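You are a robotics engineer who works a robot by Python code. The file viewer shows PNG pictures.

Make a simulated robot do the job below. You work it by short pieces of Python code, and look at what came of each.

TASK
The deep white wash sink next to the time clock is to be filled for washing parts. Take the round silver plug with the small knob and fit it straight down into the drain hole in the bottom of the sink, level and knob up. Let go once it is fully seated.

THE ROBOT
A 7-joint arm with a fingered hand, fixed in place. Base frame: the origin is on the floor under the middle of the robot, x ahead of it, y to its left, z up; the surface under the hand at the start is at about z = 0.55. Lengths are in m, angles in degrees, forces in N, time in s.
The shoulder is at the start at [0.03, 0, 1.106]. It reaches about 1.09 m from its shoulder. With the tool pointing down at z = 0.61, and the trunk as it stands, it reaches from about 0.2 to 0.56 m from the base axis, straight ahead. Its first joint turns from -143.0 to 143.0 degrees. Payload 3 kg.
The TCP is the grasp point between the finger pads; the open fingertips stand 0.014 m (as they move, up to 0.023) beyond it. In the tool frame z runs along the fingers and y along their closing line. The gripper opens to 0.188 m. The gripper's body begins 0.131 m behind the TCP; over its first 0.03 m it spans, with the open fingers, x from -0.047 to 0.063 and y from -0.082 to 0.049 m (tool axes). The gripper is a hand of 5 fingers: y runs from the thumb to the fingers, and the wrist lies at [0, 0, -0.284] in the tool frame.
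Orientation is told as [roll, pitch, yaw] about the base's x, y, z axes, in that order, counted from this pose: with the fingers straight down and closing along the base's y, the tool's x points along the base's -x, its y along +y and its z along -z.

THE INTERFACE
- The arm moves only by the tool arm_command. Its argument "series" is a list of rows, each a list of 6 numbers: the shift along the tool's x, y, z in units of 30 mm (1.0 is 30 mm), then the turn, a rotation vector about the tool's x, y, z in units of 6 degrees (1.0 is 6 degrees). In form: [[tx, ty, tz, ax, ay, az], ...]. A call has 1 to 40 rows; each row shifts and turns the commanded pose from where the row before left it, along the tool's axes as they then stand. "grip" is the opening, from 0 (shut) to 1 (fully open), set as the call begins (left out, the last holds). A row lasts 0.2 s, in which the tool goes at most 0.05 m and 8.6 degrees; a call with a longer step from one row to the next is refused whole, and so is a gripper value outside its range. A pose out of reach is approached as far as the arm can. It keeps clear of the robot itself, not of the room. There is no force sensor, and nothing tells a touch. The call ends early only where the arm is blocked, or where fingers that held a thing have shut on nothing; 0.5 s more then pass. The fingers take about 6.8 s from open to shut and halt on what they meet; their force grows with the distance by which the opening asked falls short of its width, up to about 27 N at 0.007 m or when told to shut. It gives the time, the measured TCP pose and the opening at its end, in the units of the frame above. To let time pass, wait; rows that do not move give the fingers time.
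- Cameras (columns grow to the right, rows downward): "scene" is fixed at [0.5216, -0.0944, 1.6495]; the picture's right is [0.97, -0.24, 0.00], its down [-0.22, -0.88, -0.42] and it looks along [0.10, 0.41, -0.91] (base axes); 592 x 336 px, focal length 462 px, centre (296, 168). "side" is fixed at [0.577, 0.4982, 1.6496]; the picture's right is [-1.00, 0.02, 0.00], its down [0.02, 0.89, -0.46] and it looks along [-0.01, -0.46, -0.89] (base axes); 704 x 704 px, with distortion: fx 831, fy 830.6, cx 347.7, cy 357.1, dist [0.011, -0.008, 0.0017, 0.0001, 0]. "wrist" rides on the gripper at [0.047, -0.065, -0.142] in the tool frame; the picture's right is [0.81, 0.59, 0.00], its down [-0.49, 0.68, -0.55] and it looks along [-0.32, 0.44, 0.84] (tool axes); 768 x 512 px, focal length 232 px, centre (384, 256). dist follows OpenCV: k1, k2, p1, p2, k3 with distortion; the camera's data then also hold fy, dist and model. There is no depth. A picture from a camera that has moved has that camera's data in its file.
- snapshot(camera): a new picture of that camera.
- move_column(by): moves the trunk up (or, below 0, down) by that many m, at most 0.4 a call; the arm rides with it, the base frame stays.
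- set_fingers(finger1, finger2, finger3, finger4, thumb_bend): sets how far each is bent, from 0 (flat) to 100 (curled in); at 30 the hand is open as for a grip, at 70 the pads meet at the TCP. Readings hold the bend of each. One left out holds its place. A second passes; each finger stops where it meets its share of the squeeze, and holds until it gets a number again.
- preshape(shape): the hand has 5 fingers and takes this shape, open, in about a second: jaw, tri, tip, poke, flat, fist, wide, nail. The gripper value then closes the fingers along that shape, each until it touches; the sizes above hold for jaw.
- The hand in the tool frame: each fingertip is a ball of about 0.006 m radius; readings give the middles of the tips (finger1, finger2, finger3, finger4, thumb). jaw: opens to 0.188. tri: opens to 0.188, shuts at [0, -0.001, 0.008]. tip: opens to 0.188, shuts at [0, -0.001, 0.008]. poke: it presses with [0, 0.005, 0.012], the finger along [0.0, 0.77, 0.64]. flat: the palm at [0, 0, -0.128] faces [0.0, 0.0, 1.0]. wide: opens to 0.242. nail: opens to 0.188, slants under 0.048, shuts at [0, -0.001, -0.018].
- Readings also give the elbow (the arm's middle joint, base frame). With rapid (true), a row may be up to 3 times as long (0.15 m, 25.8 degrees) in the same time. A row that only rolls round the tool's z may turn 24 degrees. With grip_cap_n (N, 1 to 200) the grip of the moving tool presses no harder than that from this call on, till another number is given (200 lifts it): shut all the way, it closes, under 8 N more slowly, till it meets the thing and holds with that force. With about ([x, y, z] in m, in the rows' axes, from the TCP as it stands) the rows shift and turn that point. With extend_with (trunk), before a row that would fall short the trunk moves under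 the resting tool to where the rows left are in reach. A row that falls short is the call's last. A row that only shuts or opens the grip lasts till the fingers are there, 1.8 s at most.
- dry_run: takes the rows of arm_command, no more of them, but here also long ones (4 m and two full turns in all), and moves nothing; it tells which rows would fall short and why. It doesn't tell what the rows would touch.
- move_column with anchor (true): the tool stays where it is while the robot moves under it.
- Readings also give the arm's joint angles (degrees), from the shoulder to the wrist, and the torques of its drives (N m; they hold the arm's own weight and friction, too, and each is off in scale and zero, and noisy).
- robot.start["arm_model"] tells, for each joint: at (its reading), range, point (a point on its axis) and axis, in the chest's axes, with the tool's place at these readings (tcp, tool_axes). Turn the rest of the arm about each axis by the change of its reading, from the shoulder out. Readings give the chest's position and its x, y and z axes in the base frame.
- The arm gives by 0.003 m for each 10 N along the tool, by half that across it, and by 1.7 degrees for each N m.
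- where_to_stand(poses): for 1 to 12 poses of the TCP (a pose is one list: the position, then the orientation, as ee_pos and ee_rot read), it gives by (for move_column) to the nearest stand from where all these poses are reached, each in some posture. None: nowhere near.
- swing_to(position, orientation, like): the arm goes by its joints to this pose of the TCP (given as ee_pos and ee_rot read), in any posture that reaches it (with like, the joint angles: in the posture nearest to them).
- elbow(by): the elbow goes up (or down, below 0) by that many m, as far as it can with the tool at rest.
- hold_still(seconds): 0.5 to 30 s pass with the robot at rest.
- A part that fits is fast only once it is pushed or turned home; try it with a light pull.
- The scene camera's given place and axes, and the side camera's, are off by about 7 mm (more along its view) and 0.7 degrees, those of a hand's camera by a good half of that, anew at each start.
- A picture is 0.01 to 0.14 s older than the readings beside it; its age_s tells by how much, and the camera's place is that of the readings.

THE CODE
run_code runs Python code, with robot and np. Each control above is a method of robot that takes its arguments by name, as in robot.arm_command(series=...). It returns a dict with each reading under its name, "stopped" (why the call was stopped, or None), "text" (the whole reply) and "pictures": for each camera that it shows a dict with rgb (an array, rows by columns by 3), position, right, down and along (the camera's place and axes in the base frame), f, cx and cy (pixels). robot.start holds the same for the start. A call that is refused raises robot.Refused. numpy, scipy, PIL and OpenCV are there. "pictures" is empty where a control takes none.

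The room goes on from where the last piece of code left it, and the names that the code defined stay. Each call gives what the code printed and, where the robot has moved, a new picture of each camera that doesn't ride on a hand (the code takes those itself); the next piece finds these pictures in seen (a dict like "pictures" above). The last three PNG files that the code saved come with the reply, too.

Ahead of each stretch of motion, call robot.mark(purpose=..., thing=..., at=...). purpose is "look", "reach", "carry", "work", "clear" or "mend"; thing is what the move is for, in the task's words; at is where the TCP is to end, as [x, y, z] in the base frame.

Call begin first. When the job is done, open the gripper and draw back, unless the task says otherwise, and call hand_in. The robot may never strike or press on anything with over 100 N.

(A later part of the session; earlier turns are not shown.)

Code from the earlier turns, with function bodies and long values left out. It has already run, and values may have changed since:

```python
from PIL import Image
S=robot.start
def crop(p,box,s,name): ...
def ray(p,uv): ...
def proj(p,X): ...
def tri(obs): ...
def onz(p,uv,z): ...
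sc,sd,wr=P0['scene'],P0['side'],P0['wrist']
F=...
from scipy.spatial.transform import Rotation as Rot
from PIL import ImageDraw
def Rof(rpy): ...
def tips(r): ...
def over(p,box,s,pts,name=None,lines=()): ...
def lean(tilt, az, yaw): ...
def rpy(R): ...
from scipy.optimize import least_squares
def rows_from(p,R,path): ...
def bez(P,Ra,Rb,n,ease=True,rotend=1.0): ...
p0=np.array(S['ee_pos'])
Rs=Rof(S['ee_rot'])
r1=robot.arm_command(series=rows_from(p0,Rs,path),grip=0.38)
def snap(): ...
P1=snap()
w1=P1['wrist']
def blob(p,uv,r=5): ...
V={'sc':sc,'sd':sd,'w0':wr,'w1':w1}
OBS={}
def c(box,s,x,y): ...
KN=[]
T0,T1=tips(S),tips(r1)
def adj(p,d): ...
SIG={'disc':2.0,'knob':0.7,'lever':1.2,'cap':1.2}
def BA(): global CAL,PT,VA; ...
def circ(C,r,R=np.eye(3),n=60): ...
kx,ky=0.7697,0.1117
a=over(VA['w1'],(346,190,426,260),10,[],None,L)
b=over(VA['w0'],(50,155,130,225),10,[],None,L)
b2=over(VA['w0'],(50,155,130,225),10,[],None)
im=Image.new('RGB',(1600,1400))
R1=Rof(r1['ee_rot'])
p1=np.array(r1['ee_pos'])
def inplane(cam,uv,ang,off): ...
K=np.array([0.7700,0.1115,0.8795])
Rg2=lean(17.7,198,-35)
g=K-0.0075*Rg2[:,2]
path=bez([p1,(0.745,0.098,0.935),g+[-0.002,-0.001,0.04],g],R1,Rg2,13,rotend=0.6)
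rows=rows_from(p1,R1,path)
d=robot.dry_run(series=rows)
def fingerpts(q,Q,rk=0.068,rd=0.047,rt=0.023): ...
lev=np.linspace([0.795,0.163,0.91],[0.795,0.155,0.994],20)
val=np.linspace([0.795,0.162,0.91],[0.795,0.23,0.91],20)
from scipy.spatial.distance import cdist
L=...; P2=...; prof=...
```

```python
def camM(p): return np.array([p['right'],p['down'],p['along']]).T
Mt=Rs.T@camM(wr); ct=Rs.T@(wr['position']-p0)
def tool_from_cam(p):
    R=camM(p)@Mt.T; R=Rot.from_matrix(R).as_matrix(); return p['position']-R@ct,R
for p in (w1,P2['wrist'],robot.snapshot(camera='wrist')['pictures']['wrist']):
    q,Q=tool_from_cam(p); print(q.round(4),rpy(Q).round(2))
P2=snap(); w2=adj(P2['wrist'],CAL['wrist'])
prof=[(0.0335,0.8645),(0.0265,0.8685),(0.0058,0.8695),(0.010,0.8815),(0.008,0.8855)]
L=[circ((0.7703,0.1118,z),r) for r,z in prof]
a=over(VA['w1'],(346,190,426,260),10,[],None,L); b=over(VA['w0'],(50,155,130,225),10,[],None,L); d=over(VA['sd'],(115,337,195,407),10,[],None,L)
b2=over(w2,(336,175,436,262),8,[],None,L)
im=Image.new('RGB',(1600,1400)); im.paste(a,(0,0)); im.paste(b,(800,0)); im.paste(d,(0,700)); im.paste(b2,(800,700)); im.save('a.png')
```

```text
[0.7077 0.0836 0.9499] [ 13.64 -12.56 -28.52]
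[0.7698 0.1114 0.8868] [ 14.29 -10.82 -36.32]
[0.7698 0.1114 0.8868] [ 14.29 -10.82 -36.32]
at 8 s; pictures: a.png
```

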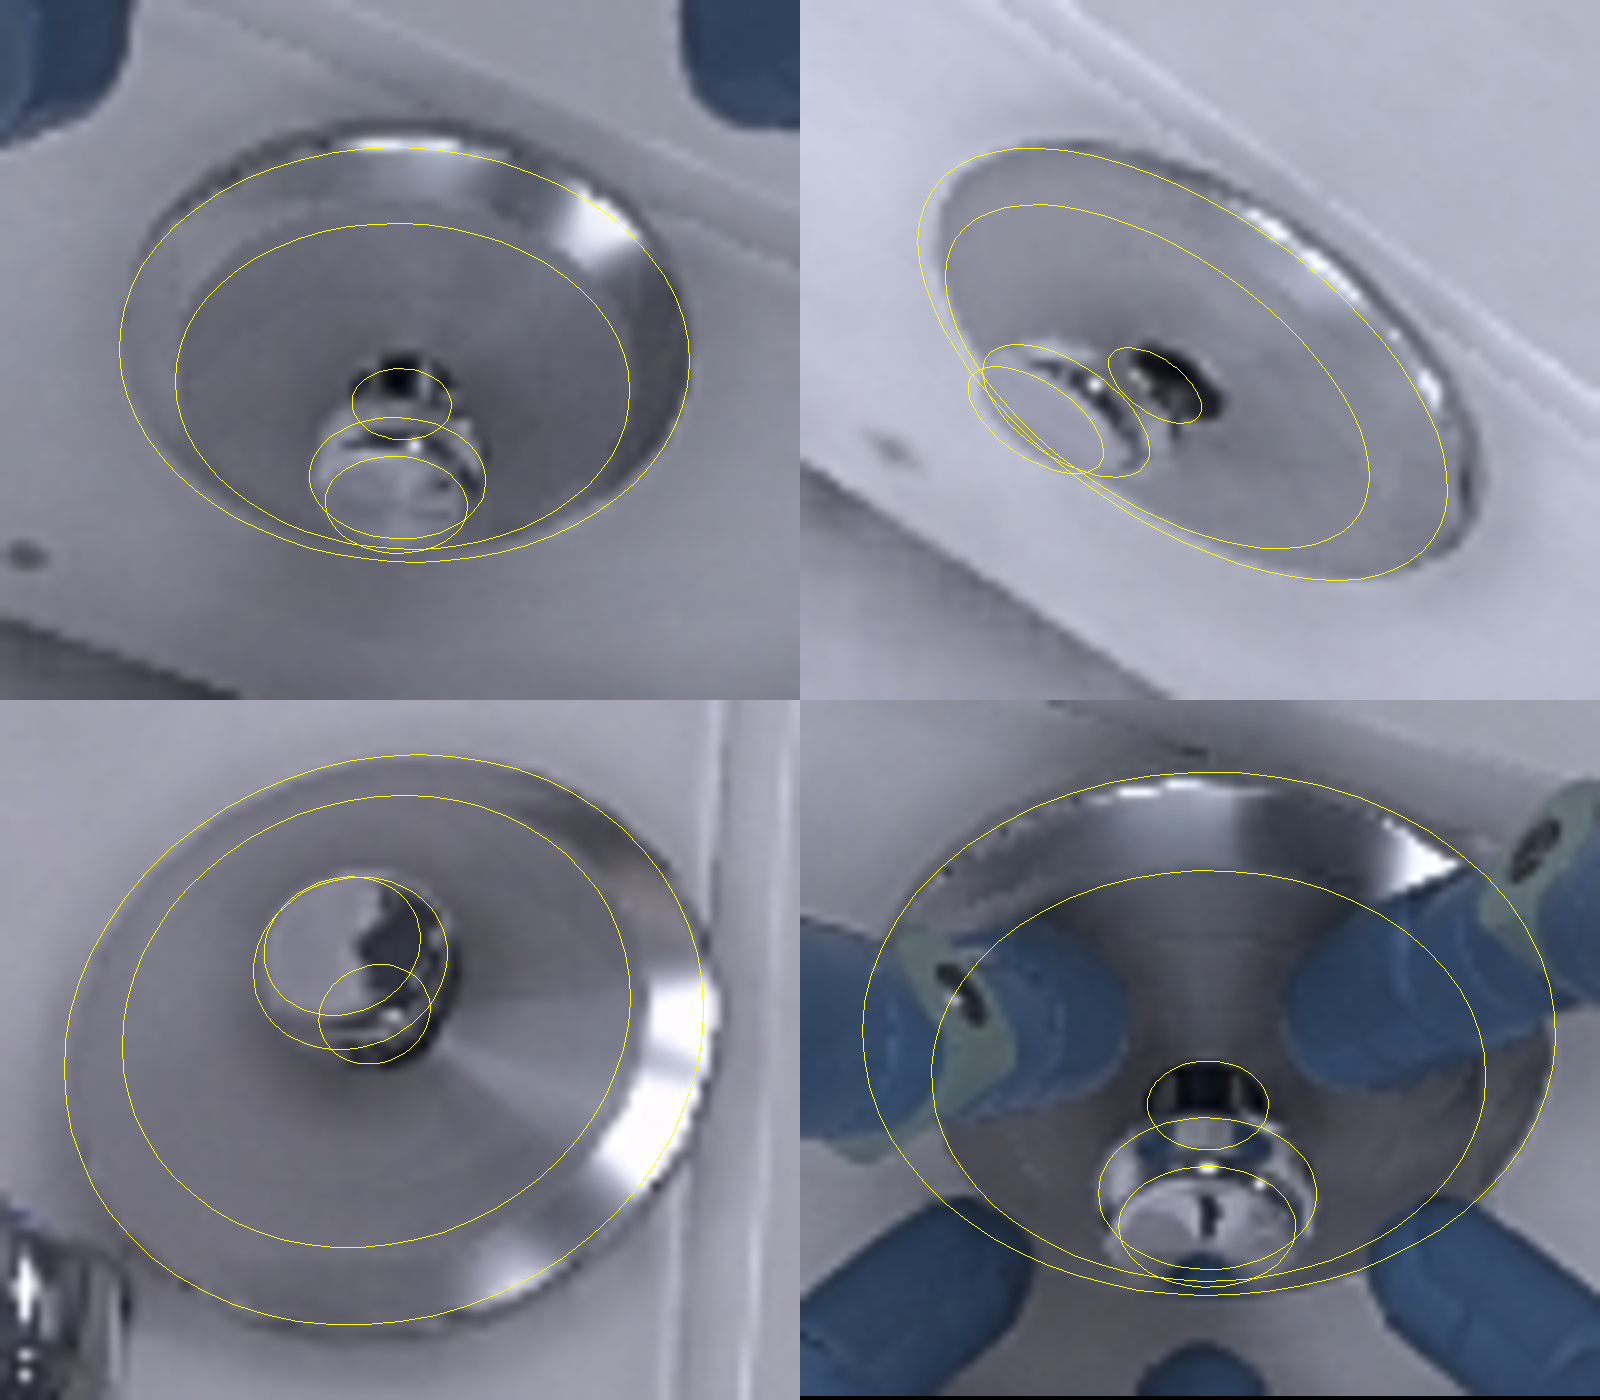

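```python
a=over(sd,(105,325,205,415),8,[]); b=over(P2['side'],(105,325,205,415),8,[])
im=Image.new('RGB',(1600,720)); im.paste(a,(0,0)); im.paste(b,(800,0)); d=ImageDraw.Draw(im)
for y in (560,580,600,620): d.line((0,y,1600,y),fill='yellow')
for x in (140,400,655): d.line((x,0,x,720),fill='yellow'); d.line((x+800,0,x+800,720),fill='yellow')
im.save('a.png')
over(w2,(0,0,768,512),2,list(PT.values()),'b.png',[np.linspace([0.844,0,0.858],[0.844,0.25,0.858],20)])
for k in ('s2','s3','s9','s10','s6'):
    u=proj(w2,PT[k])
    if 8<u[1]<500: print(k,u.round(1),blob(w2,u,6))
print(proj(w2,PT['cap']),c((256,130),4,691,673))
```

```text
s3 [482.3  61.7] (np.float64(481.68), np.float64(63.06))
s9 [552.4 111.4] (np.float64(551.5), np.float64(112.78))
[429.82845364 297.12856195] (428.75, 298.25)
at 8 s; pictures: a.png, b.png
```

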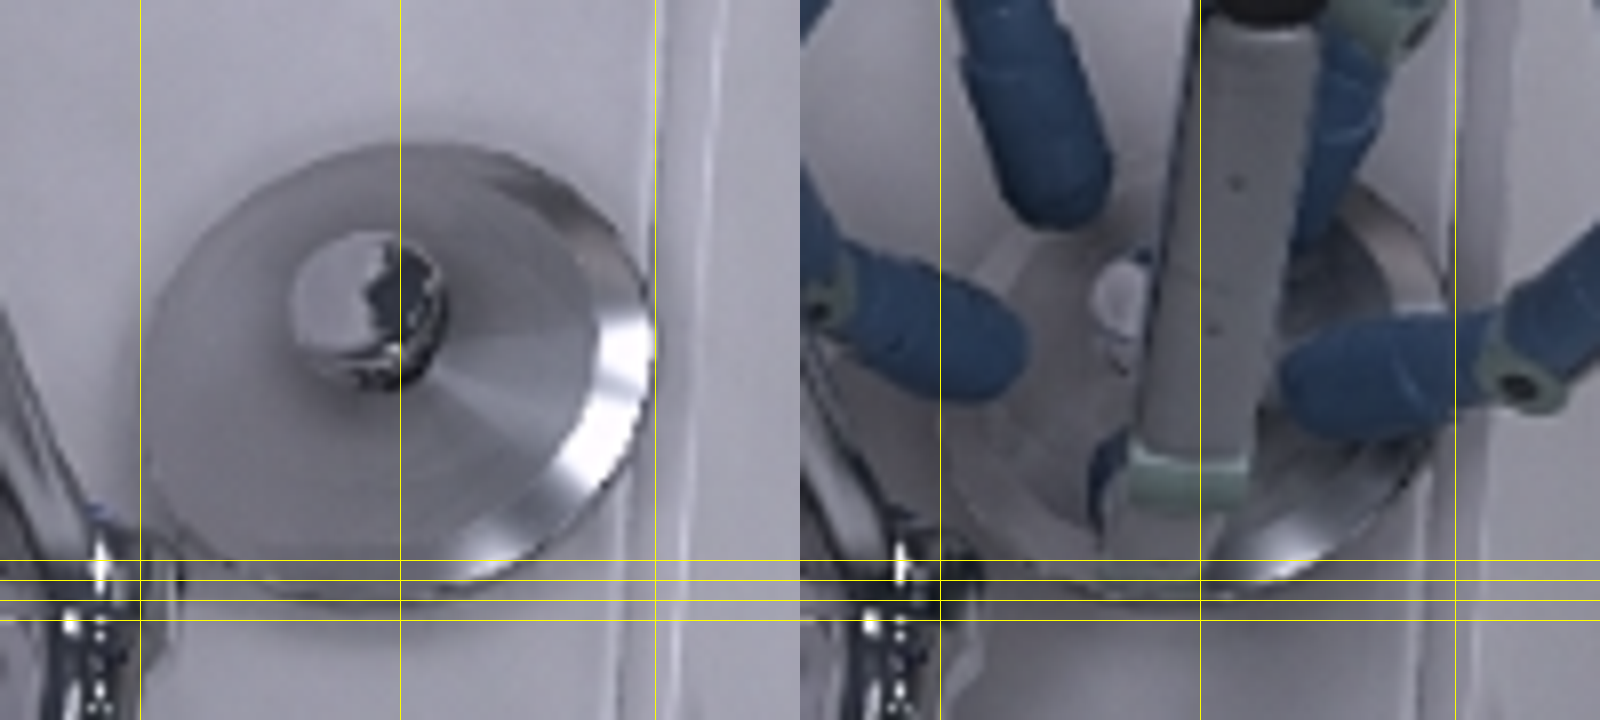

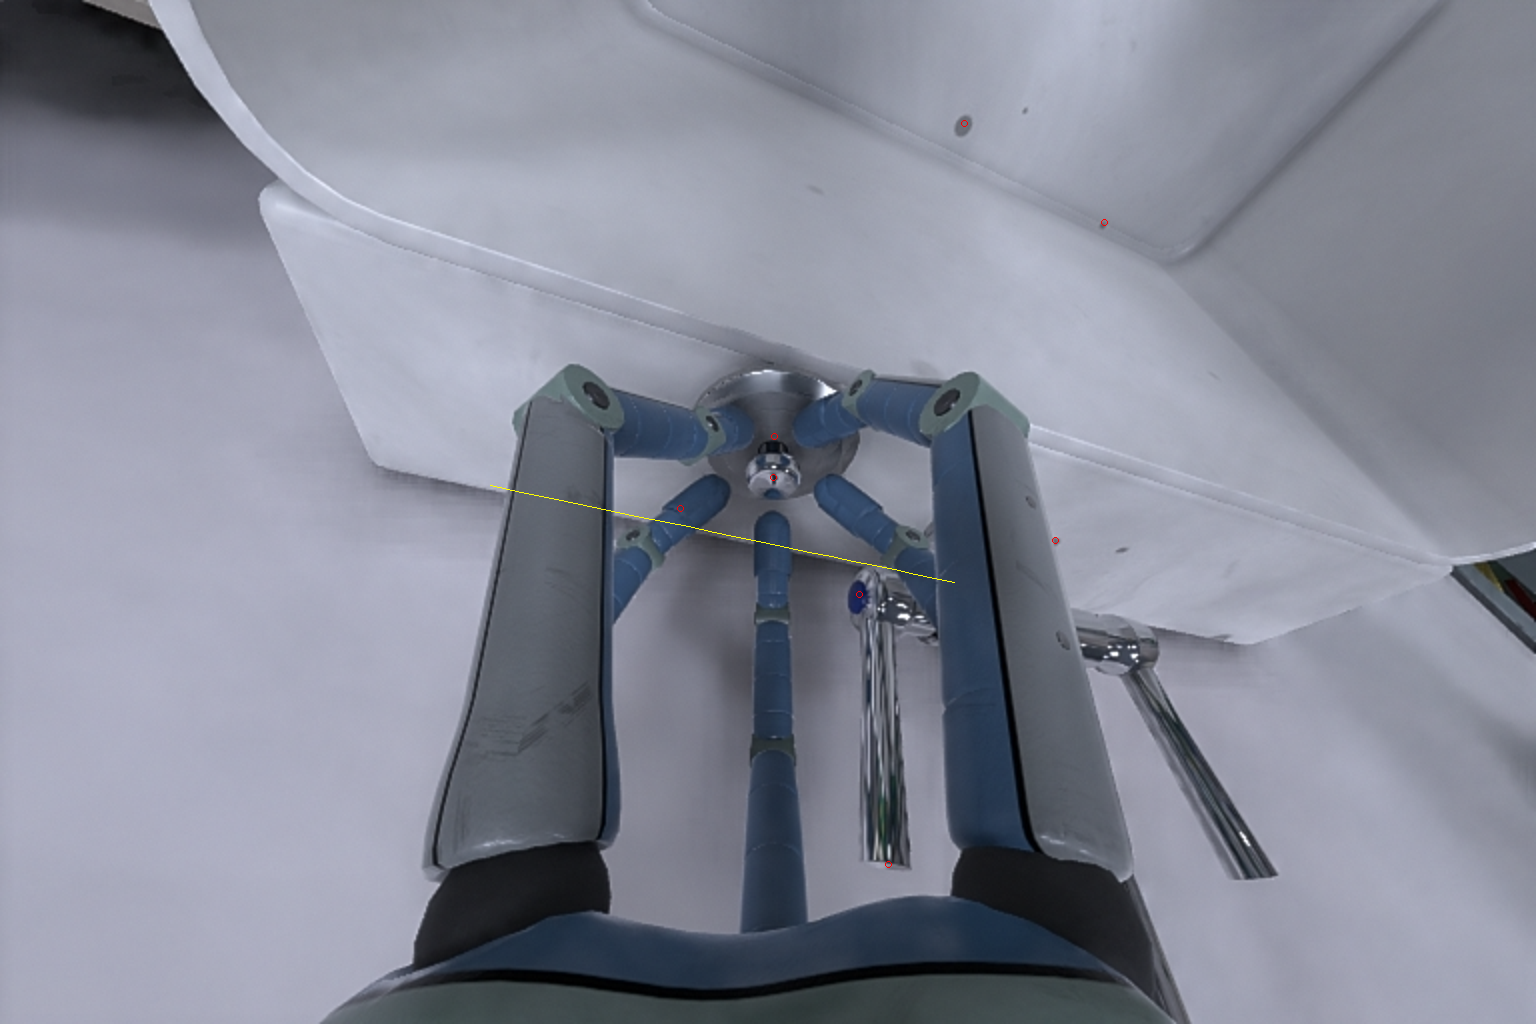

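```python
cp,cR=g.copy(),Rg2.copy()
def go(path,**k):
    global cp,cR
    r=robot.arm_command(series=rows_from(cp,cR,path),**k); cp,cR=np.array(path[-1][0]),path[-1][1]
    print(r['text']); print('aim',cp.round(4),rpy(cR).round(1)); return r
g2=g+[0,0,-0.0015]
robot.mark(purpose='reach',thing='round silver plug',at=g2.tolist())
r3=go([(g+[0,0,-0.0008],Rg2)]+[(g2,Rg2)]*5,grip=0.0,grip_cap_n=14)
P3=snap(); w3=adj(P3['wrist'],CAL['wrist'])
over(w3,(316,170,456,300),7,[],'a.png'); over(adj(P3['side'],CAL['side']),(90,300,240,420),7,[],'c.png')
```

```text
t: 10.4
ee_pos: [0.7695, 0.1127, 0.8851]
ee_rot: [14.5, -10.7, -36.2]
finger_gap: 0.0161
shape: jaw
bend: [68.0, 67.0, 67.0, 68.0, 67.0]
fingertips: [[0.0114, -0.0041, 0.0077], [0.0078, 0.0111, 0.0066], [-0.0074, 0.0096, 0.0067], [-0.0122, -0.0037, 0.0068], [-0.0001, -0.0116, 0.0064]]
joint angles: [-12.3, 33.0, 3.7, -2.5, 5.2, 24.6, -50.7]
joint torques: [0.52, -18.9, -0.77, -3.74, 0.17, 0.41, -0.02]
elbow: [0.4773, 0.0625, 1.221]
joints allow a turn about the tool's z of: [220.0, -120.0]
trunk travel left (down, up): [-0.214, 0.276]
chest position: [0.0008, 0.0006, 1.1879]
chest axes: [[1.0, 0.0, 0.0], [0.0, 1.0, 0.0], [0.0, 0.0, 1.0]]
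aim [0.7678 0.1108 0.8851] [ 14.3 -10.5 -36.3]
at 10 s; pictures: scene, side, a.png, c.png
```

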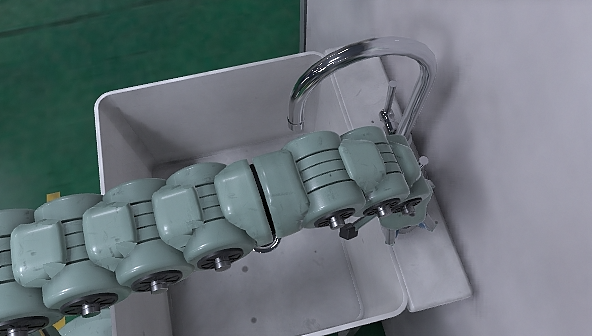

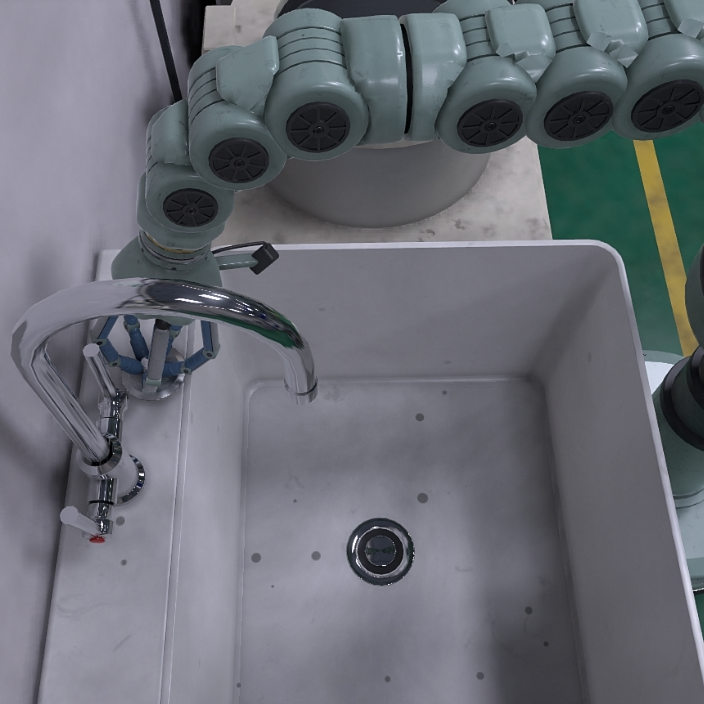

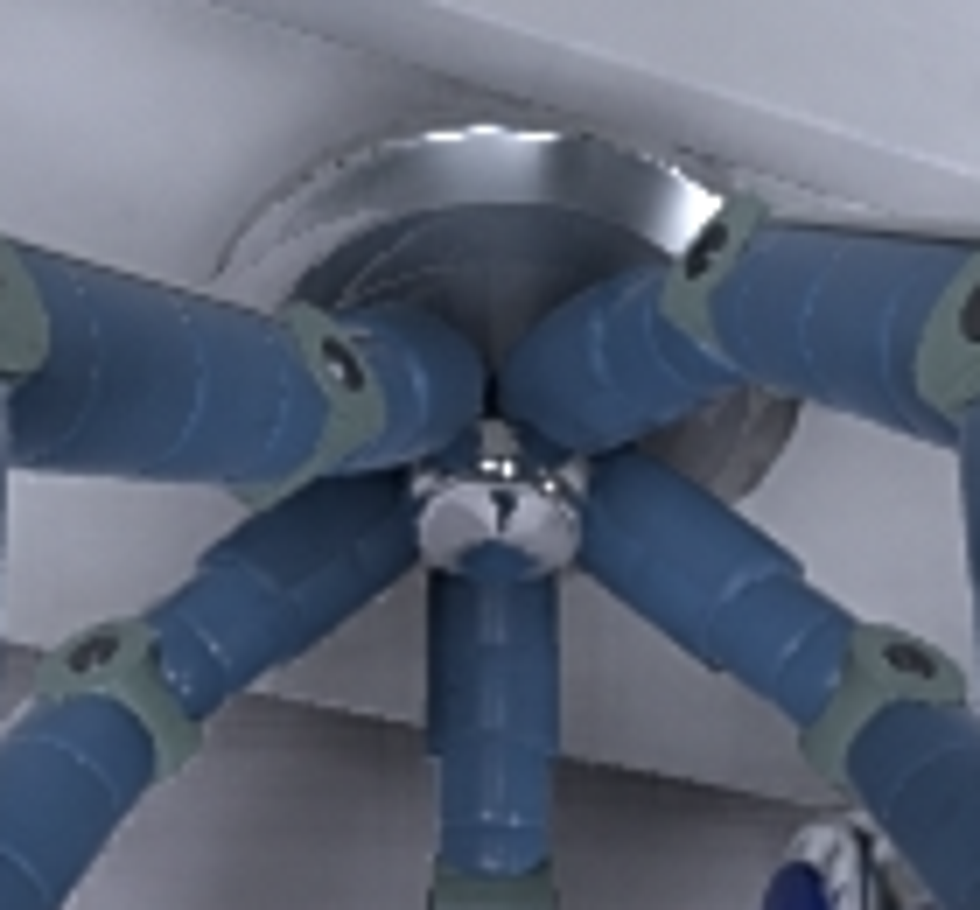

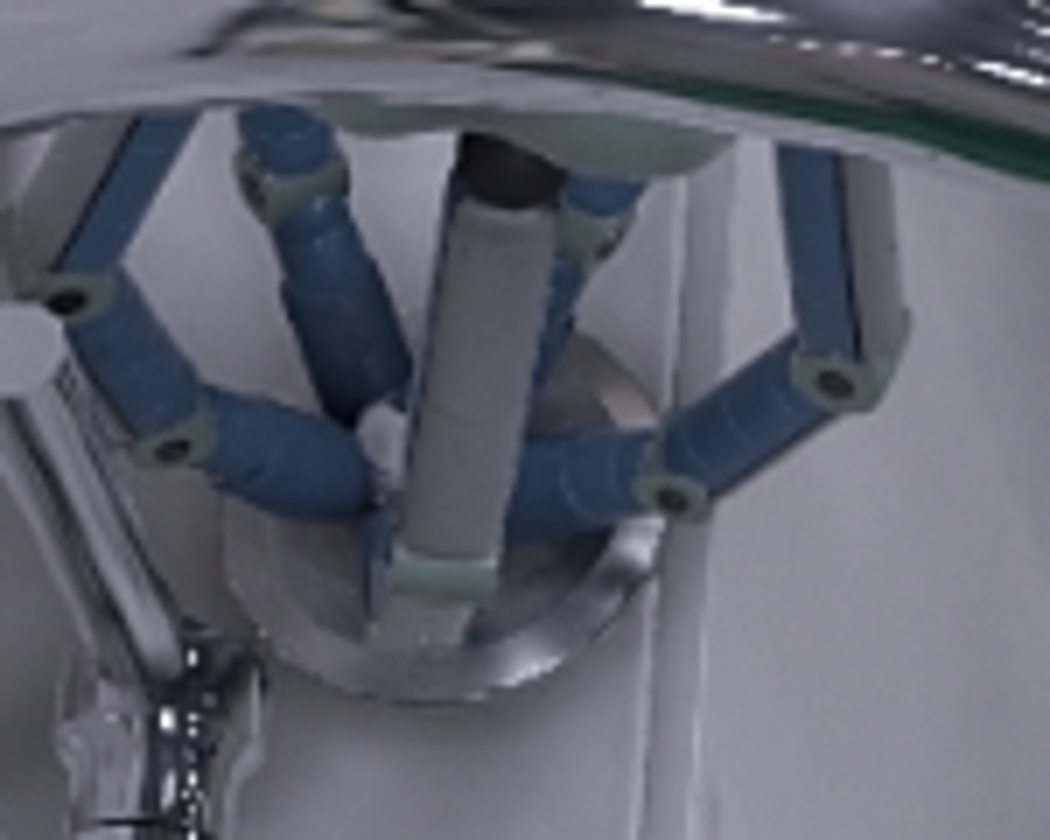

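```python
robot.mark(purpose='carry',thing='round silver plug',at=[0.522,0.229,0.572])
up=cp+[-0.010,-0.005,0.024]
r4=go(bez([cp,cp+[0,0,0.016],up],cR,cR,5))
P4=snap(); w4=adj(P4['wrist'],CAL['wrist'])
over(w4,(316,170,456,300),7,[],'a.png'); over(adj(P4['side'],CAL['side']),(90,300,240,420),7,[],'c.png')
```

```text
t: 11.8
ee_pos: [0.759, 0.1077, 0.9089]
ee_rot: [14.5, -10.7, -36.2]
finger_gap: 0.0161
shape: jaw
bend: [68.0, 67.0, 67.0, 68.0, 67.0]
fingertips: [[0.0114, -0.0041, 0.0077], [0.0078, 0.0111, 0.0066], [-0.0074, 0.0096, 0.0067], [-0.0122, -0.0037, 0.0068], [-0.0001, -0.0116, 0.0064]]
joint angles: [-12.9, 29.3, 4.3, 2.4, 4.3, 21.8, -52.1]
joint torques: [0.88, -22.68, -0.31, -6.49, -0.14, -0.32, -0.15]
elbow: [0.4721, 0.0583, 1.2691]
joints allow a turn about the tool's z of: [220.0, -130.0]
trunk travel left (down, up): [-0.214, 0.276]
chest position: [0.0009, 0.0006, 1.1879]
chest axes: [[1.0, 0.0, -0.0001], [0.0, 1.0, 0.0], [0.0001, 0.0, 1.0]]
aim [0.7578 0.1058 0.9091] [ 14.3 -10.5 -36.3]
at 12 s; pictures: scene, side, a.png, c.png
```

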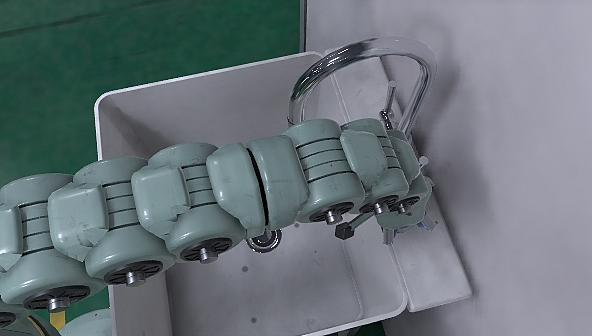

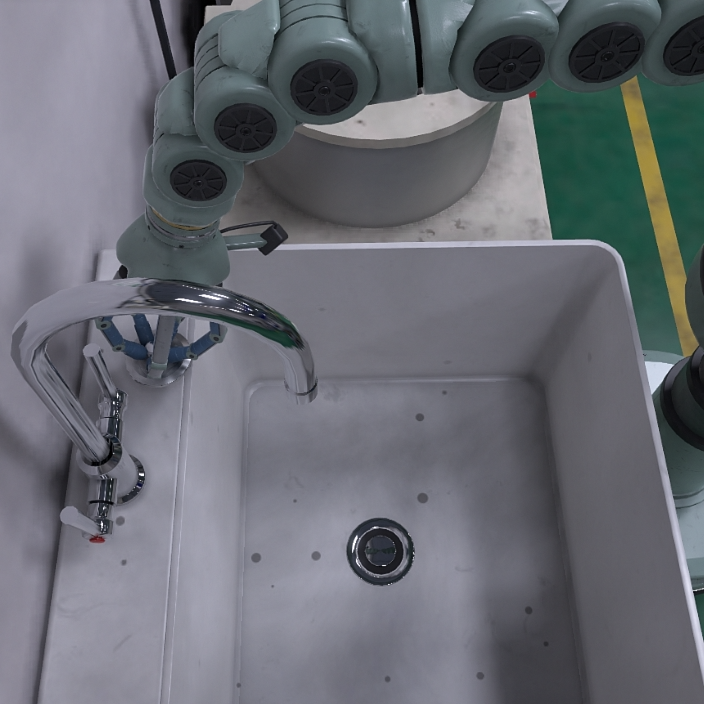

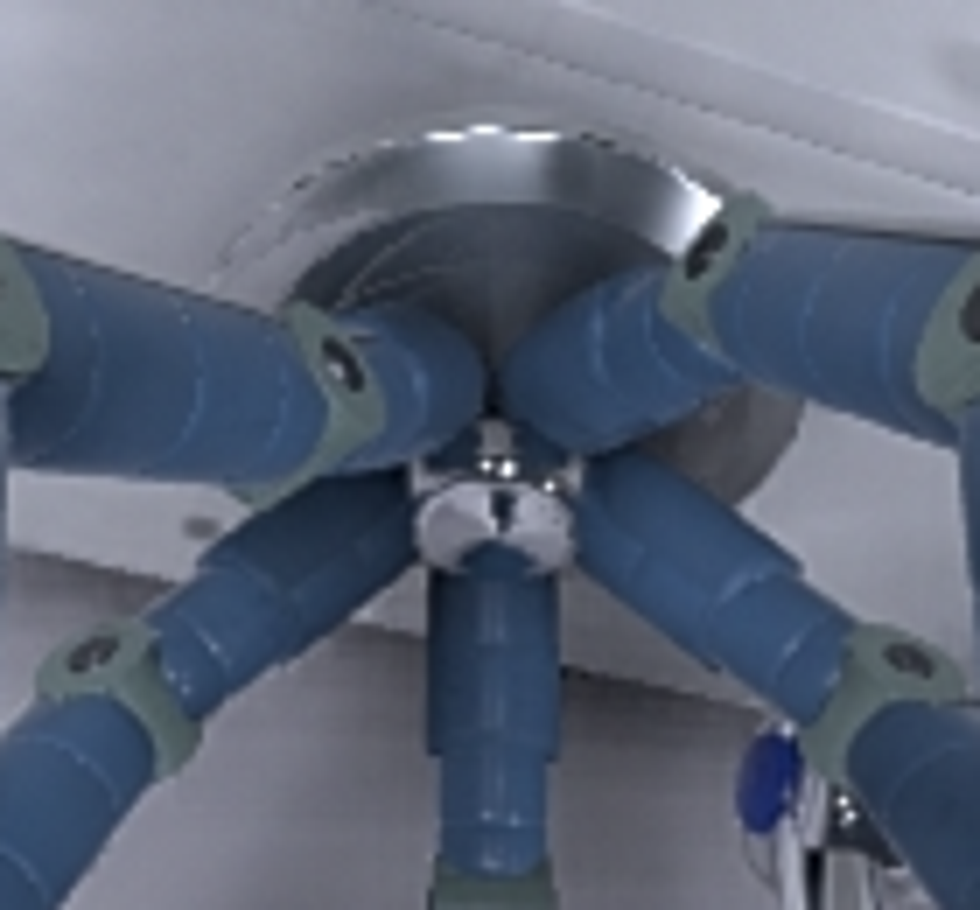

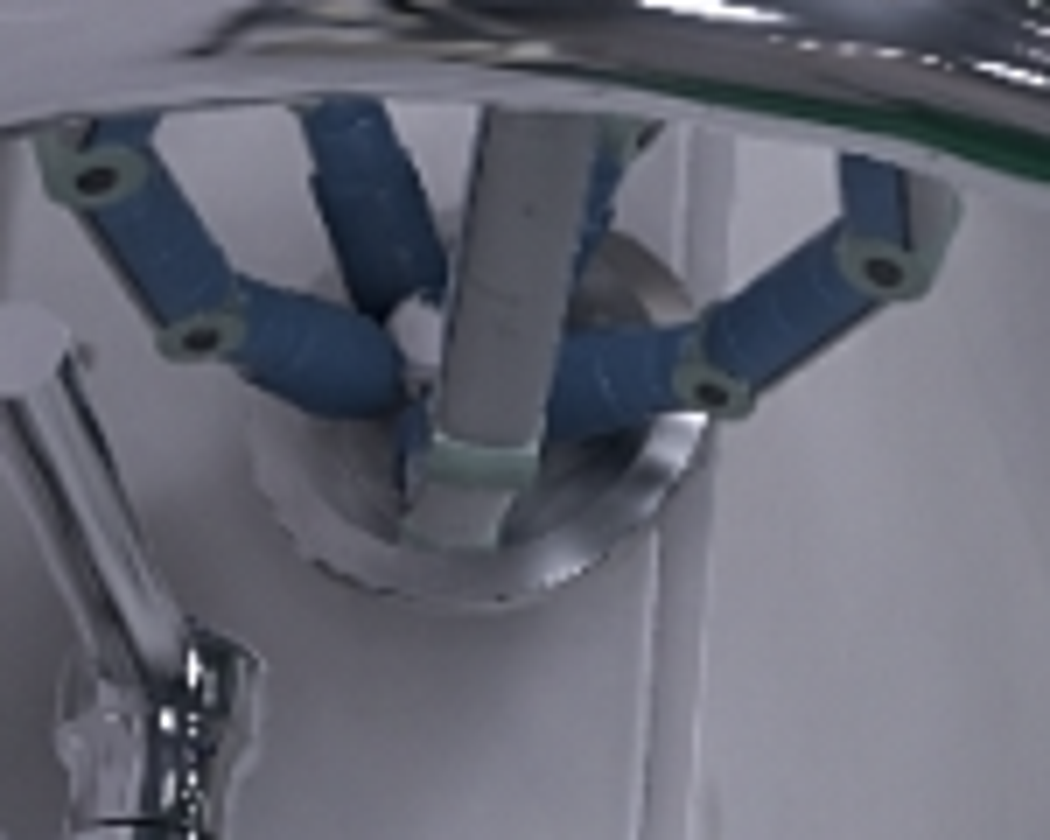

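```python
hov=np.array([0.521,0.229,0.70])
path=bez([cp,(0.60,0.06,0.96),(0.52,0.215,0.86),hov],cR,cR,18)
sp=np.r_[np.linspace([0.604,0.231,1.05],[0.604,0.231,1.11],8),[[0.70-0.096*np.cos(a),0.231,1.11+0.096*np.sin(a)] for a in np.linspace(0,np.pi,20)]]
print([round(cdist([q-Q[:,2]*h for h in np.linspace(0,0.33,12)],sp).min(),3) for q,Q in path]); print([q.round(3).tolist() for q,Q in path])
d=robot.dry_run(series=rows_from(cp,cR,path+[(hov+[0,0,-k*0.035],cR) for k in (1,2,3,4)])); print(d['text'])
if d['text'].startswith('every') and min(cdist([q-Q[:,2]*h for h in np.linspace(0,0.33,12)],sp).min() for q,Q in path)>0.12:
    r5=go(path)
    P5=snap(); w5=adj(P5['wrist'],CAL['wrist'])
    over(w5,(0,0,768,512),2,list(PT.values()),'b.png')
    over(w5,(316,90,456,270),6,[],'a.png',[circ((0.5235,0.2302,0.547),r) for r in (0.045,0.0305,0.0205)])
    over(adj(P5['side'],CAL['side']),(310,430,470,600),6,[],'c.png')
```

```text
[np.float64(0.156), np.float64(0.157), np.float64(0.159), np.float64(0.155), np.float64(0.146), np.float64(0.136), np.float64(0.128), np.float64(0.124), np.float64(0.123), np.float64(0.128), np.float64(0.135), np.float64(0.145), np.float64(0.154), np.float64(0.163), np.float64(0.17), np.float64(0.177), np.float64(0.181), np.float64(0.184)]
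[[0.748, 0.103, 0.912], [0.734, 0.1, 0.916], [0.715, 0.098, 0.92], [0.693, 0.098, 0.922], [0.668, 0.1, 0.922], [0.642, 0.108, 0.918], [0.617, 0.119, 0.909], [0.594, 0.133, 0.896], [0.575, 0.149, 0.879], [0.559, 0.166, 0.858], [0.546, 0.181, 0.836], [0.537, 0.195, 0.812], [0.53, 0.206, 0.788], [0.526, 0.215, 0.765], [0.523, 0.222, 0.744], [0.522, 0.226, 0.725], [0.521, 0.228, 0.71], [0.521, 0.229, 0.7]]
every row is in reach
fingertips at the last pose, as now bent (base frame): [[0.514, 0.234, 0.55], [0.524, 0.244, 0.555], [0.536, 0.235, 0.557], [0.532, 0.22, 0.555], [0.518, 0.221, 0.55]]
t: 15.9
ee_pos: [0.5225, 0.2311, 0.7007]
ee_rot: [14.4, -10.5, -36.2]
finger_gap: 0.0165
shape: jaw
bend: [68.0, 67.0, 67.0, 68.0, 67.0]
fingertips: [[0.0114, -0.0041, 0.0077], [0.0078, 0.0111, 0.0066], [-0.0074, 0.0096, 0.0067], [-0.0122, -0.0037, 0.0068], [-0.0001, -0.0116, 0.0064]]
joint angles: [-21.9, 27.4, -4.5, 21.1, 33.0, -1.6, -57.5]
joint torques: [0.42, -17.53, -0.51, -2.39, -0.13, -0.3, -0.06]
elbow: [0.3877, 0.183, 1.2034]
joints allow a turn about the tool's z of: [330.0, -120.0]
trunk travel left (down, up): [-0.214, 0.276]
chest position: [0.0008, 0.0006, 1.1879]
chest axes: [[1.0, 0.0, 0.0], [0.0, 1.0, 0.0], [0.0, 0.0, 1.0]]
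aim [0.521 0.229 0.7  ] [ 14.3 -10.5 -36.3]
at 16 s; pictures: scene, side, b.png, a.png, c.png
```

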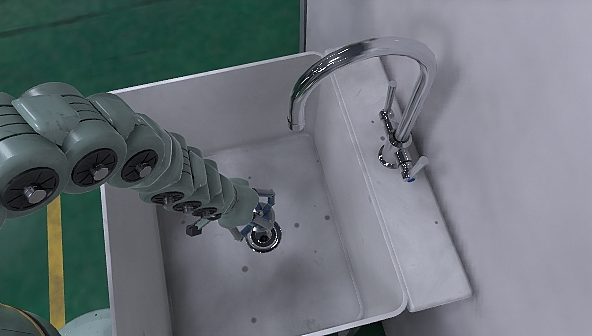

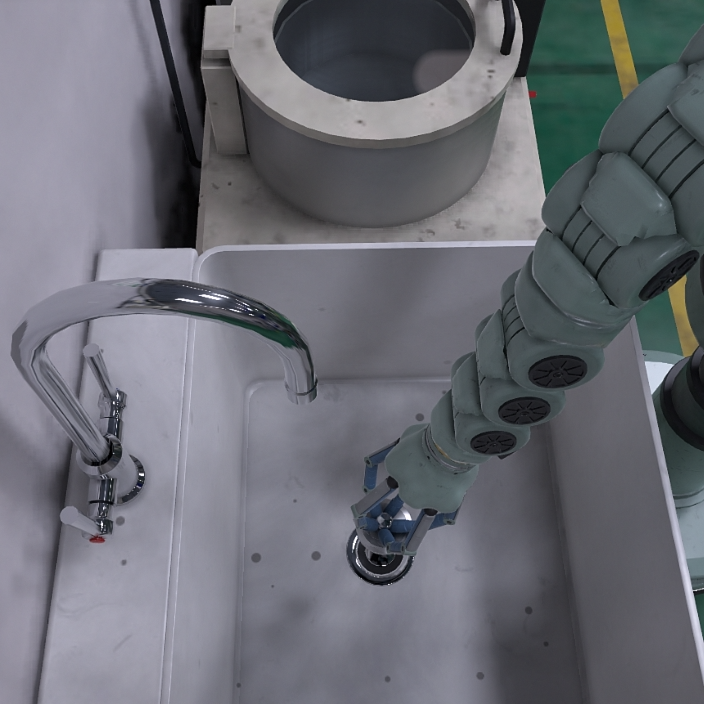

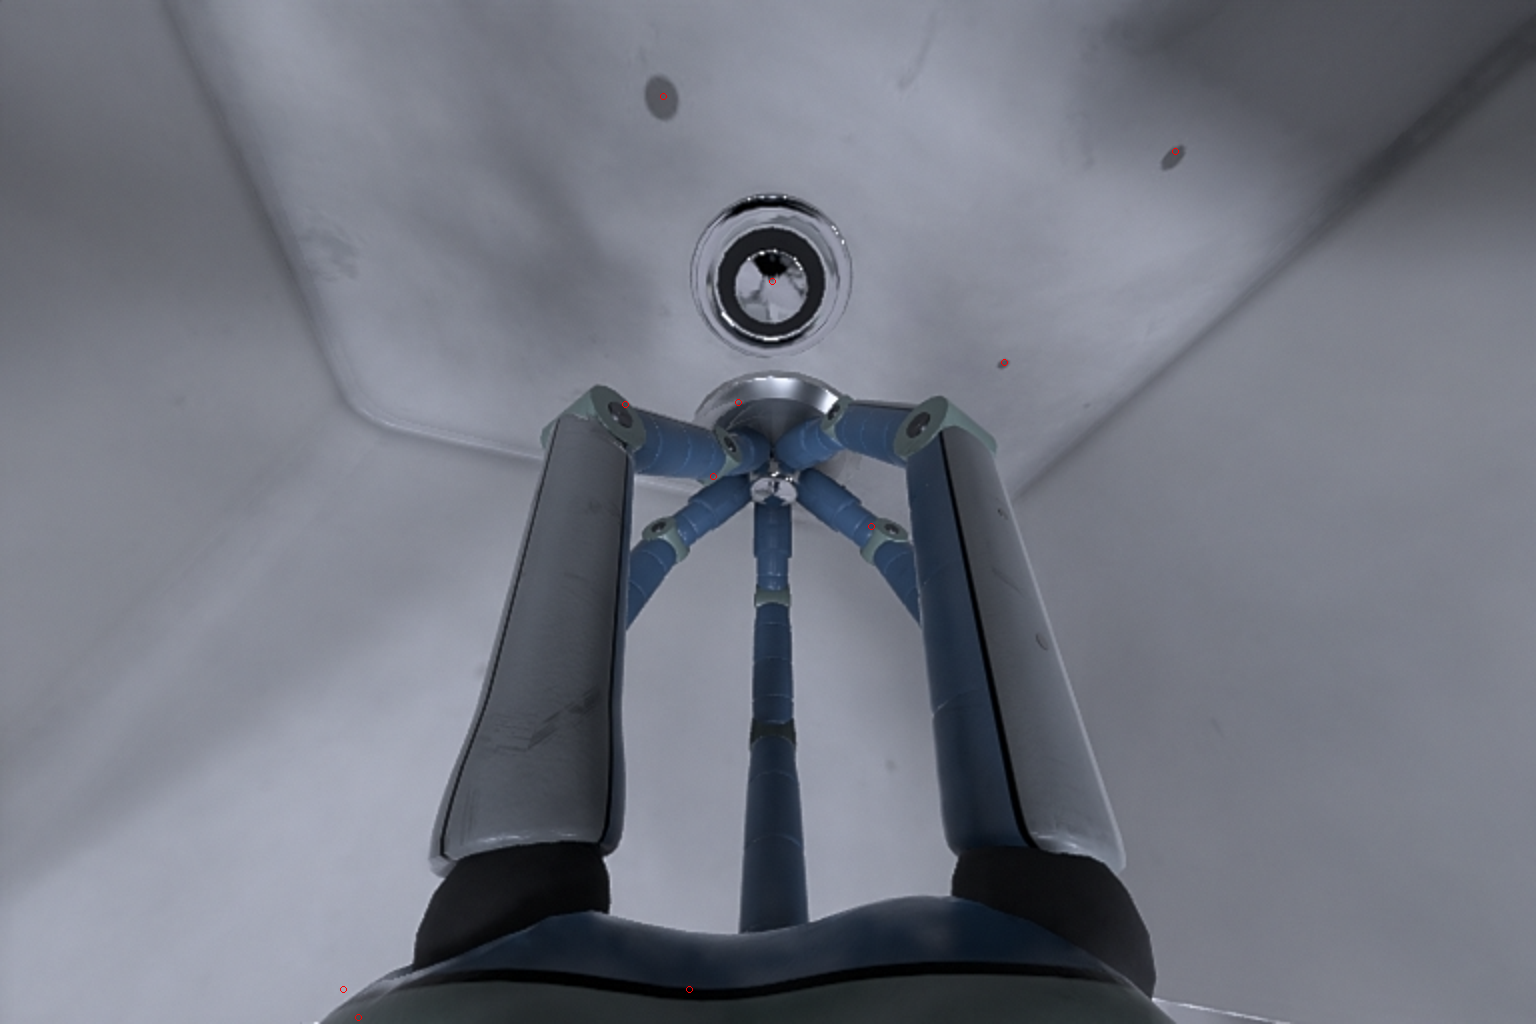

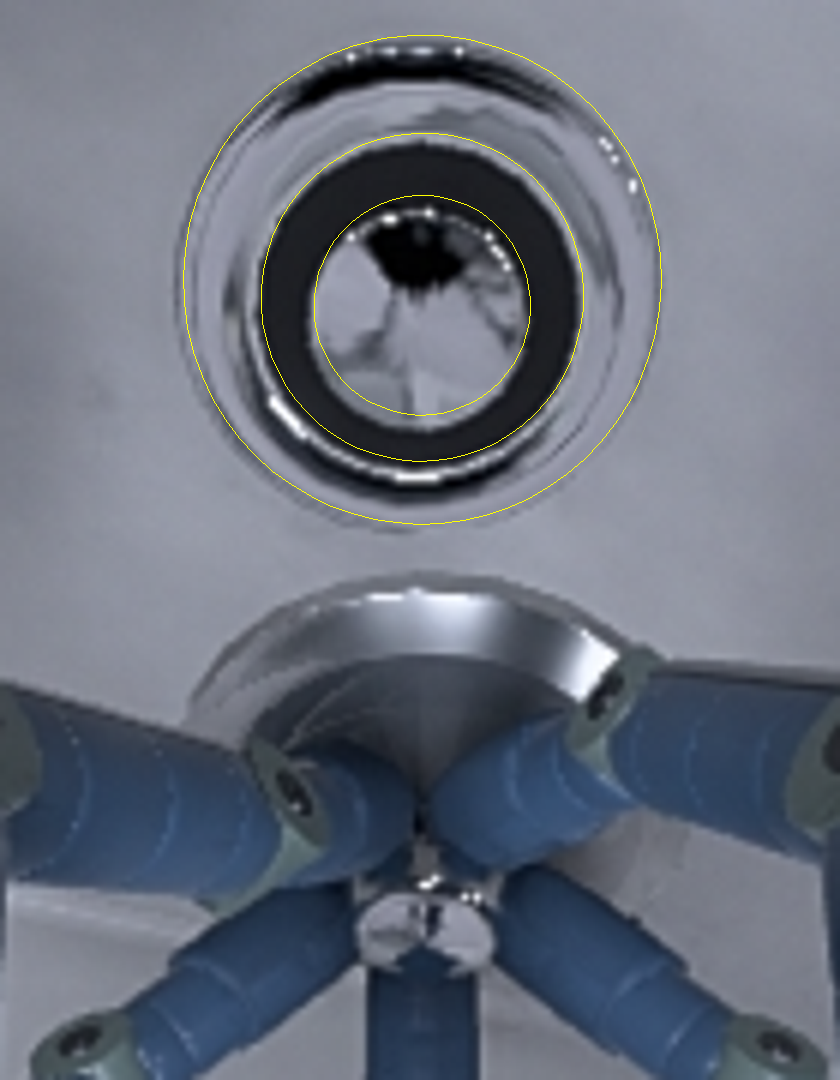

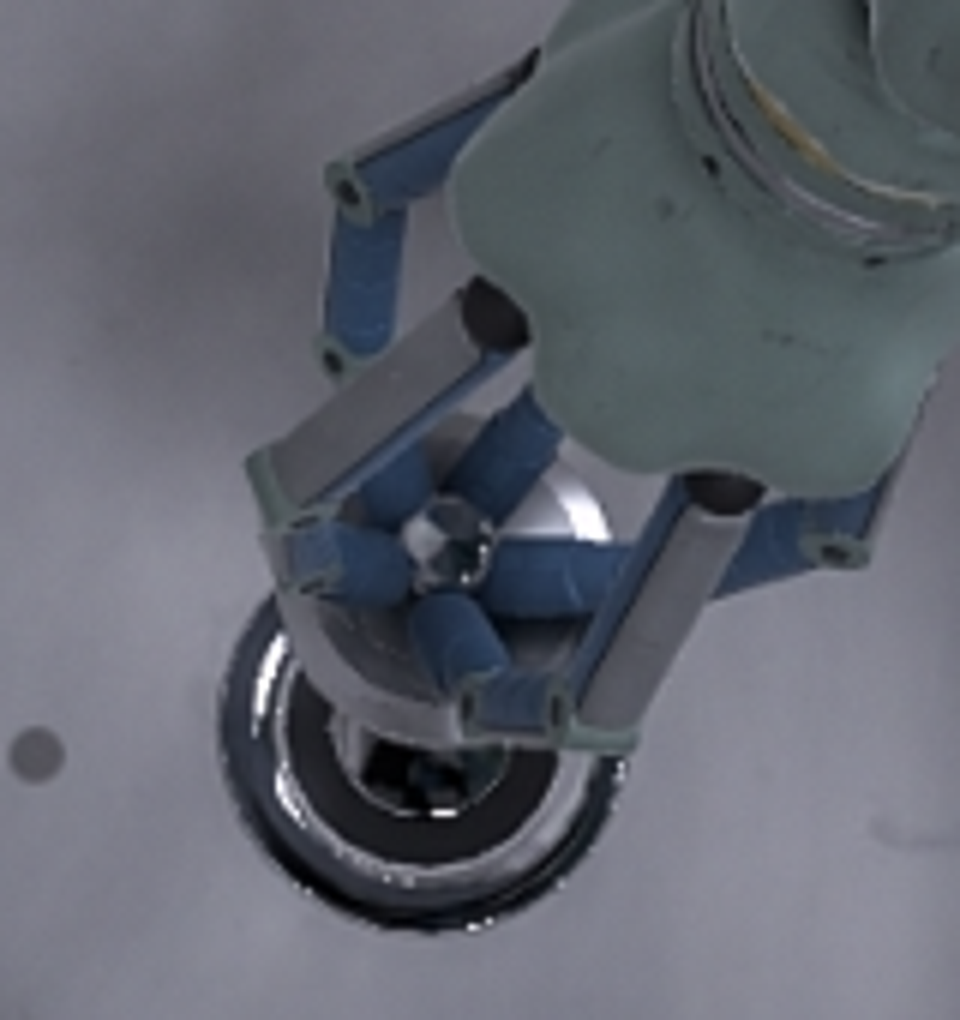

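```python
V['w5']=P5['wrist']; V['w2']=P2['wrist']
OBS['s1']['w5']=blob(V['w5'],(330.7,49),16); OBS['s11']['w5']=blob(V['w5'],(586.3,78.5),10); OBS['s6']['w5']=blob(V['w5'],(501.5,182),5)
OBS['s3']['w2']=(481.68,63.06); OBS['s9']['w2']=(551.5,112.78); OBS['cap']['w2']=(428.75,298.25); OBS['knob']['w2']=c((316,170),7,495,500)
OBS.pop('drain'); OBS.pop('disc')
BA()
def cres(cam,pts,C,r,R=np.eye(3)):
    n=R[:,2]; o=[]
    for uv in pts:
        a,d=ray(cam,uv); X=a+d*((C-a)@n)/(d@n); o.append(np.linalg.norm(X-C)-r)
    return np.array(o)
def edge(cam,C,r0,r1,n=48):
    from scipy.ndimage import map_coordinates
    g=cam['rgb'].astype(float).mean(2); o=[]
    for a in np.linspace(0,2*np.pi,n,endpoint=False):
        rr=np.linspace(r0,r1,60); uv=proj(cam,C+np.outer(rr,[np.cos(a),np.sin(a),0]))
        v=map_coordinates(g,[uv[:,1]-.5,uv[:,0]-.5],order=1); i=np.argmax(v>v[:8].mean()+22)
        if i>0: o.append(uv[i])
    return o
E={k:edge(VA[k],np.array([0.5238,0.230,0.548]),0.0255,0.035) for k in ('sc','sd','w0','w5')}
s=least_squares(lambda x:np.concatenate([cres(VA[k],E[k],x[:3],x[3+i]) for i,k in enumerate(E)])/0.0003,[0.5235,0.23,0.547,.03,.03,.03,.03],loss='soft_l1',x_scale=.001)
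print('drain',s.x.round(4)); D=s.x[:3]
for k in E: print(k,least_squares(lambda x:cres(VA[k],E[k],np.r_[x[:2],D[2]],x[2])/0.0003,[0.5235,0.23,.03],loss='soft_l1',x_scale=.001).x.round(4))
a=over(VA['w5'],(336,175,436,262),9,[]); b=over(P5['side'],(345,488,425,565),10,[])
im=Image.new('RGB',(1700,790)); im.paste(a,(0,0)); im.paste(b,(900,0)); im.save('a.png')
over(P5['scene'],(225,175,295,260),10,[],'b.png')
```

```text
467.9232847817417 [[-0.003   0.0012 -0.008  -0.0066  0.009   0.0024]
 [ 0.0034  0.0002 -0.0039 -0.0045  0.0014  0.0065]
 [-0.0008 -0.     -0.0042 -0.0026 -0.0054 -0.0012]
 [-0.0001  0.0001  0.0003 -0.     -0.0036  0.0004]
 [-0.0002  0.0002  0.     -0.0005 -0.0002 -0.0002]
 [ 0.0003 -0.0002 -0.0002 -0.0002  0.0008 -0.0002]
 [ 0.     -0.0002 -0.0001  0.0006  0.0005  0.    ]]
s1 [0.464  0.1581 0.5434] [0.001  0.001  0.0032] {'sc': [0.1, 0.7], 'sd': [0.1, -0.1], 'w0': [0.1, -0.4], 'w5': [0.2, 0.2]}
s2 [0.6113 0.2353 0.5473] [0.0012 0.001  0.0019] {'sc': [-0.0, -0.0], 'sd': [0.0, -0.0], 'w0': [0.0, -0.0], 'w1': [-0.1, 0.0]}
s3 [0.6908 0.2359 0.5471] [0.0013 0.001  0.0019] {'sc': [-0.0, 0.0], 'sd': [0.1, 0.0], 'w0': [-0.0, 0.0], 'w1': [-0.1, 0.0], 'w2': [0.0, 0.0]}
s4 [0.4605 0.0395 0.5459] [0.0011 0.0011 0.0027] {'sc': [0.1, 0.0], 'sd': [0.1, -0.1], 'w0': [0.0, 0.1]}
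s5 [0.4069 0.3888 0.5465] [0.0013 0.0011 0.0029] {'sc': [-0.2, 0.0], 'sd': [-0.1, 0.0]}
s6 [0.5233 0.3904 0.5468] [0.0013 0.0011 0.0018] {'sd': [0.1, 0.2], 'w0': [0.1, -0.2], 'w1': [0.1, -0.1], 'w5': [-0.5, 0.2]}
s7 [0.8308 0.0856 0.8593] [0.0012 0.0007 0.0011] {'sc': [0.0, 0.0], 'w0': [0.0, -0.1], 'w1': [0.1, 0.1]}
s8 [0.7905 0.2717 0.8602] [0.0009 0.0007 0.0012] {'sc': [-0.1, 0.1], 'sd': [-0.0, 0.1], 'w0': [-0.1, -0.0]}
s9 [0.7081 0.393  0.548 ] [0.0015 0.0011 0.0019] {'sc': [-0.2, 0.0], 'sd': [-0.1, 0.0], 'w0': [0.0, -0.1], 'w1': [-0.1, 0.1], 'w2': [0.1, -0.1]}
s10 [0.6395 0.1594 0.5471] [0.0012 0.001  0.0021] {'sc': [0.1, -0.1], 'sd': [0.1, 0.0], 'w1': [-0.0, -0.0]}
s11 [0.4061 0.3252 0.633 ] [0.0009 0.001  0.0014] {'sc': [20.3, -23.3], 'sd': [-42.3, -0.1], 'w0': [-20.9, 27.8], 'w5': [0.1, -0.4]}
knob [0.7699 0.1119 0.8849] [0.0011 0.0007 0.0012] {'sc': [-0.7, -0.1], 'sd': [-0.5, 0.2], 'w0': [-0.7, 0.2], 'w1': [0.3, -0.0], 'w2': [-0.1, -0.4]}
lever [0.7949 0.1545 0.9952] [0.0012 0.001  0.0012] {'sc': [0.6, 1.0], 'sd': [0.5, 0.3], 'w1': [-0.3, 0.9], 'w0': [0.4, 0.0]}
cap [0.7949 0.156  0.9106] [0.0018 0.0011 0.0014] {'sc': [0.0, 0.8], 'w1': [-0.1, 0.0], 'w0': [0.2, 0.1], 'w2': [0.1, 0.2]}
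[('w1', [-0.3, 0.1]), ('w1', [-0.4, -0.2]), ('w1', [-1.0, -0.8]), ('w1', [-0.2, -0.3]), ('w1', [0.6, 1.1]), ('w0', [-0.9, 1.2]), ('w0', [0.5, -2.0]), ('w0', [3.1, 2.0]), ('sc', [-0.2, -1.2]), ('sc', [-0.2, -1.4]), ('sc', [-0.8, 0.1]), ('sc', [-1.1, 0.1]), ('sd', [1.0, 0.7]), ('sd', [2.1, -0.6]), ('sd', [0.5, -3.6]), ('sd', [0.2, -0.7]), ('sd', [0.5, -1.1])]
drain [0.5254 0.2309 0.546  0.0297 0.0301 0.0289 0.0303]
sc [0.5255 0.2311 0.0298]
sd [0.5254 0.2308 0.0301]
w0 [0.5255 0.2309 0.0289]
w5 [0.5252 0.2308 0.0303]
at 16 s; pictures: a.png, b.png
```

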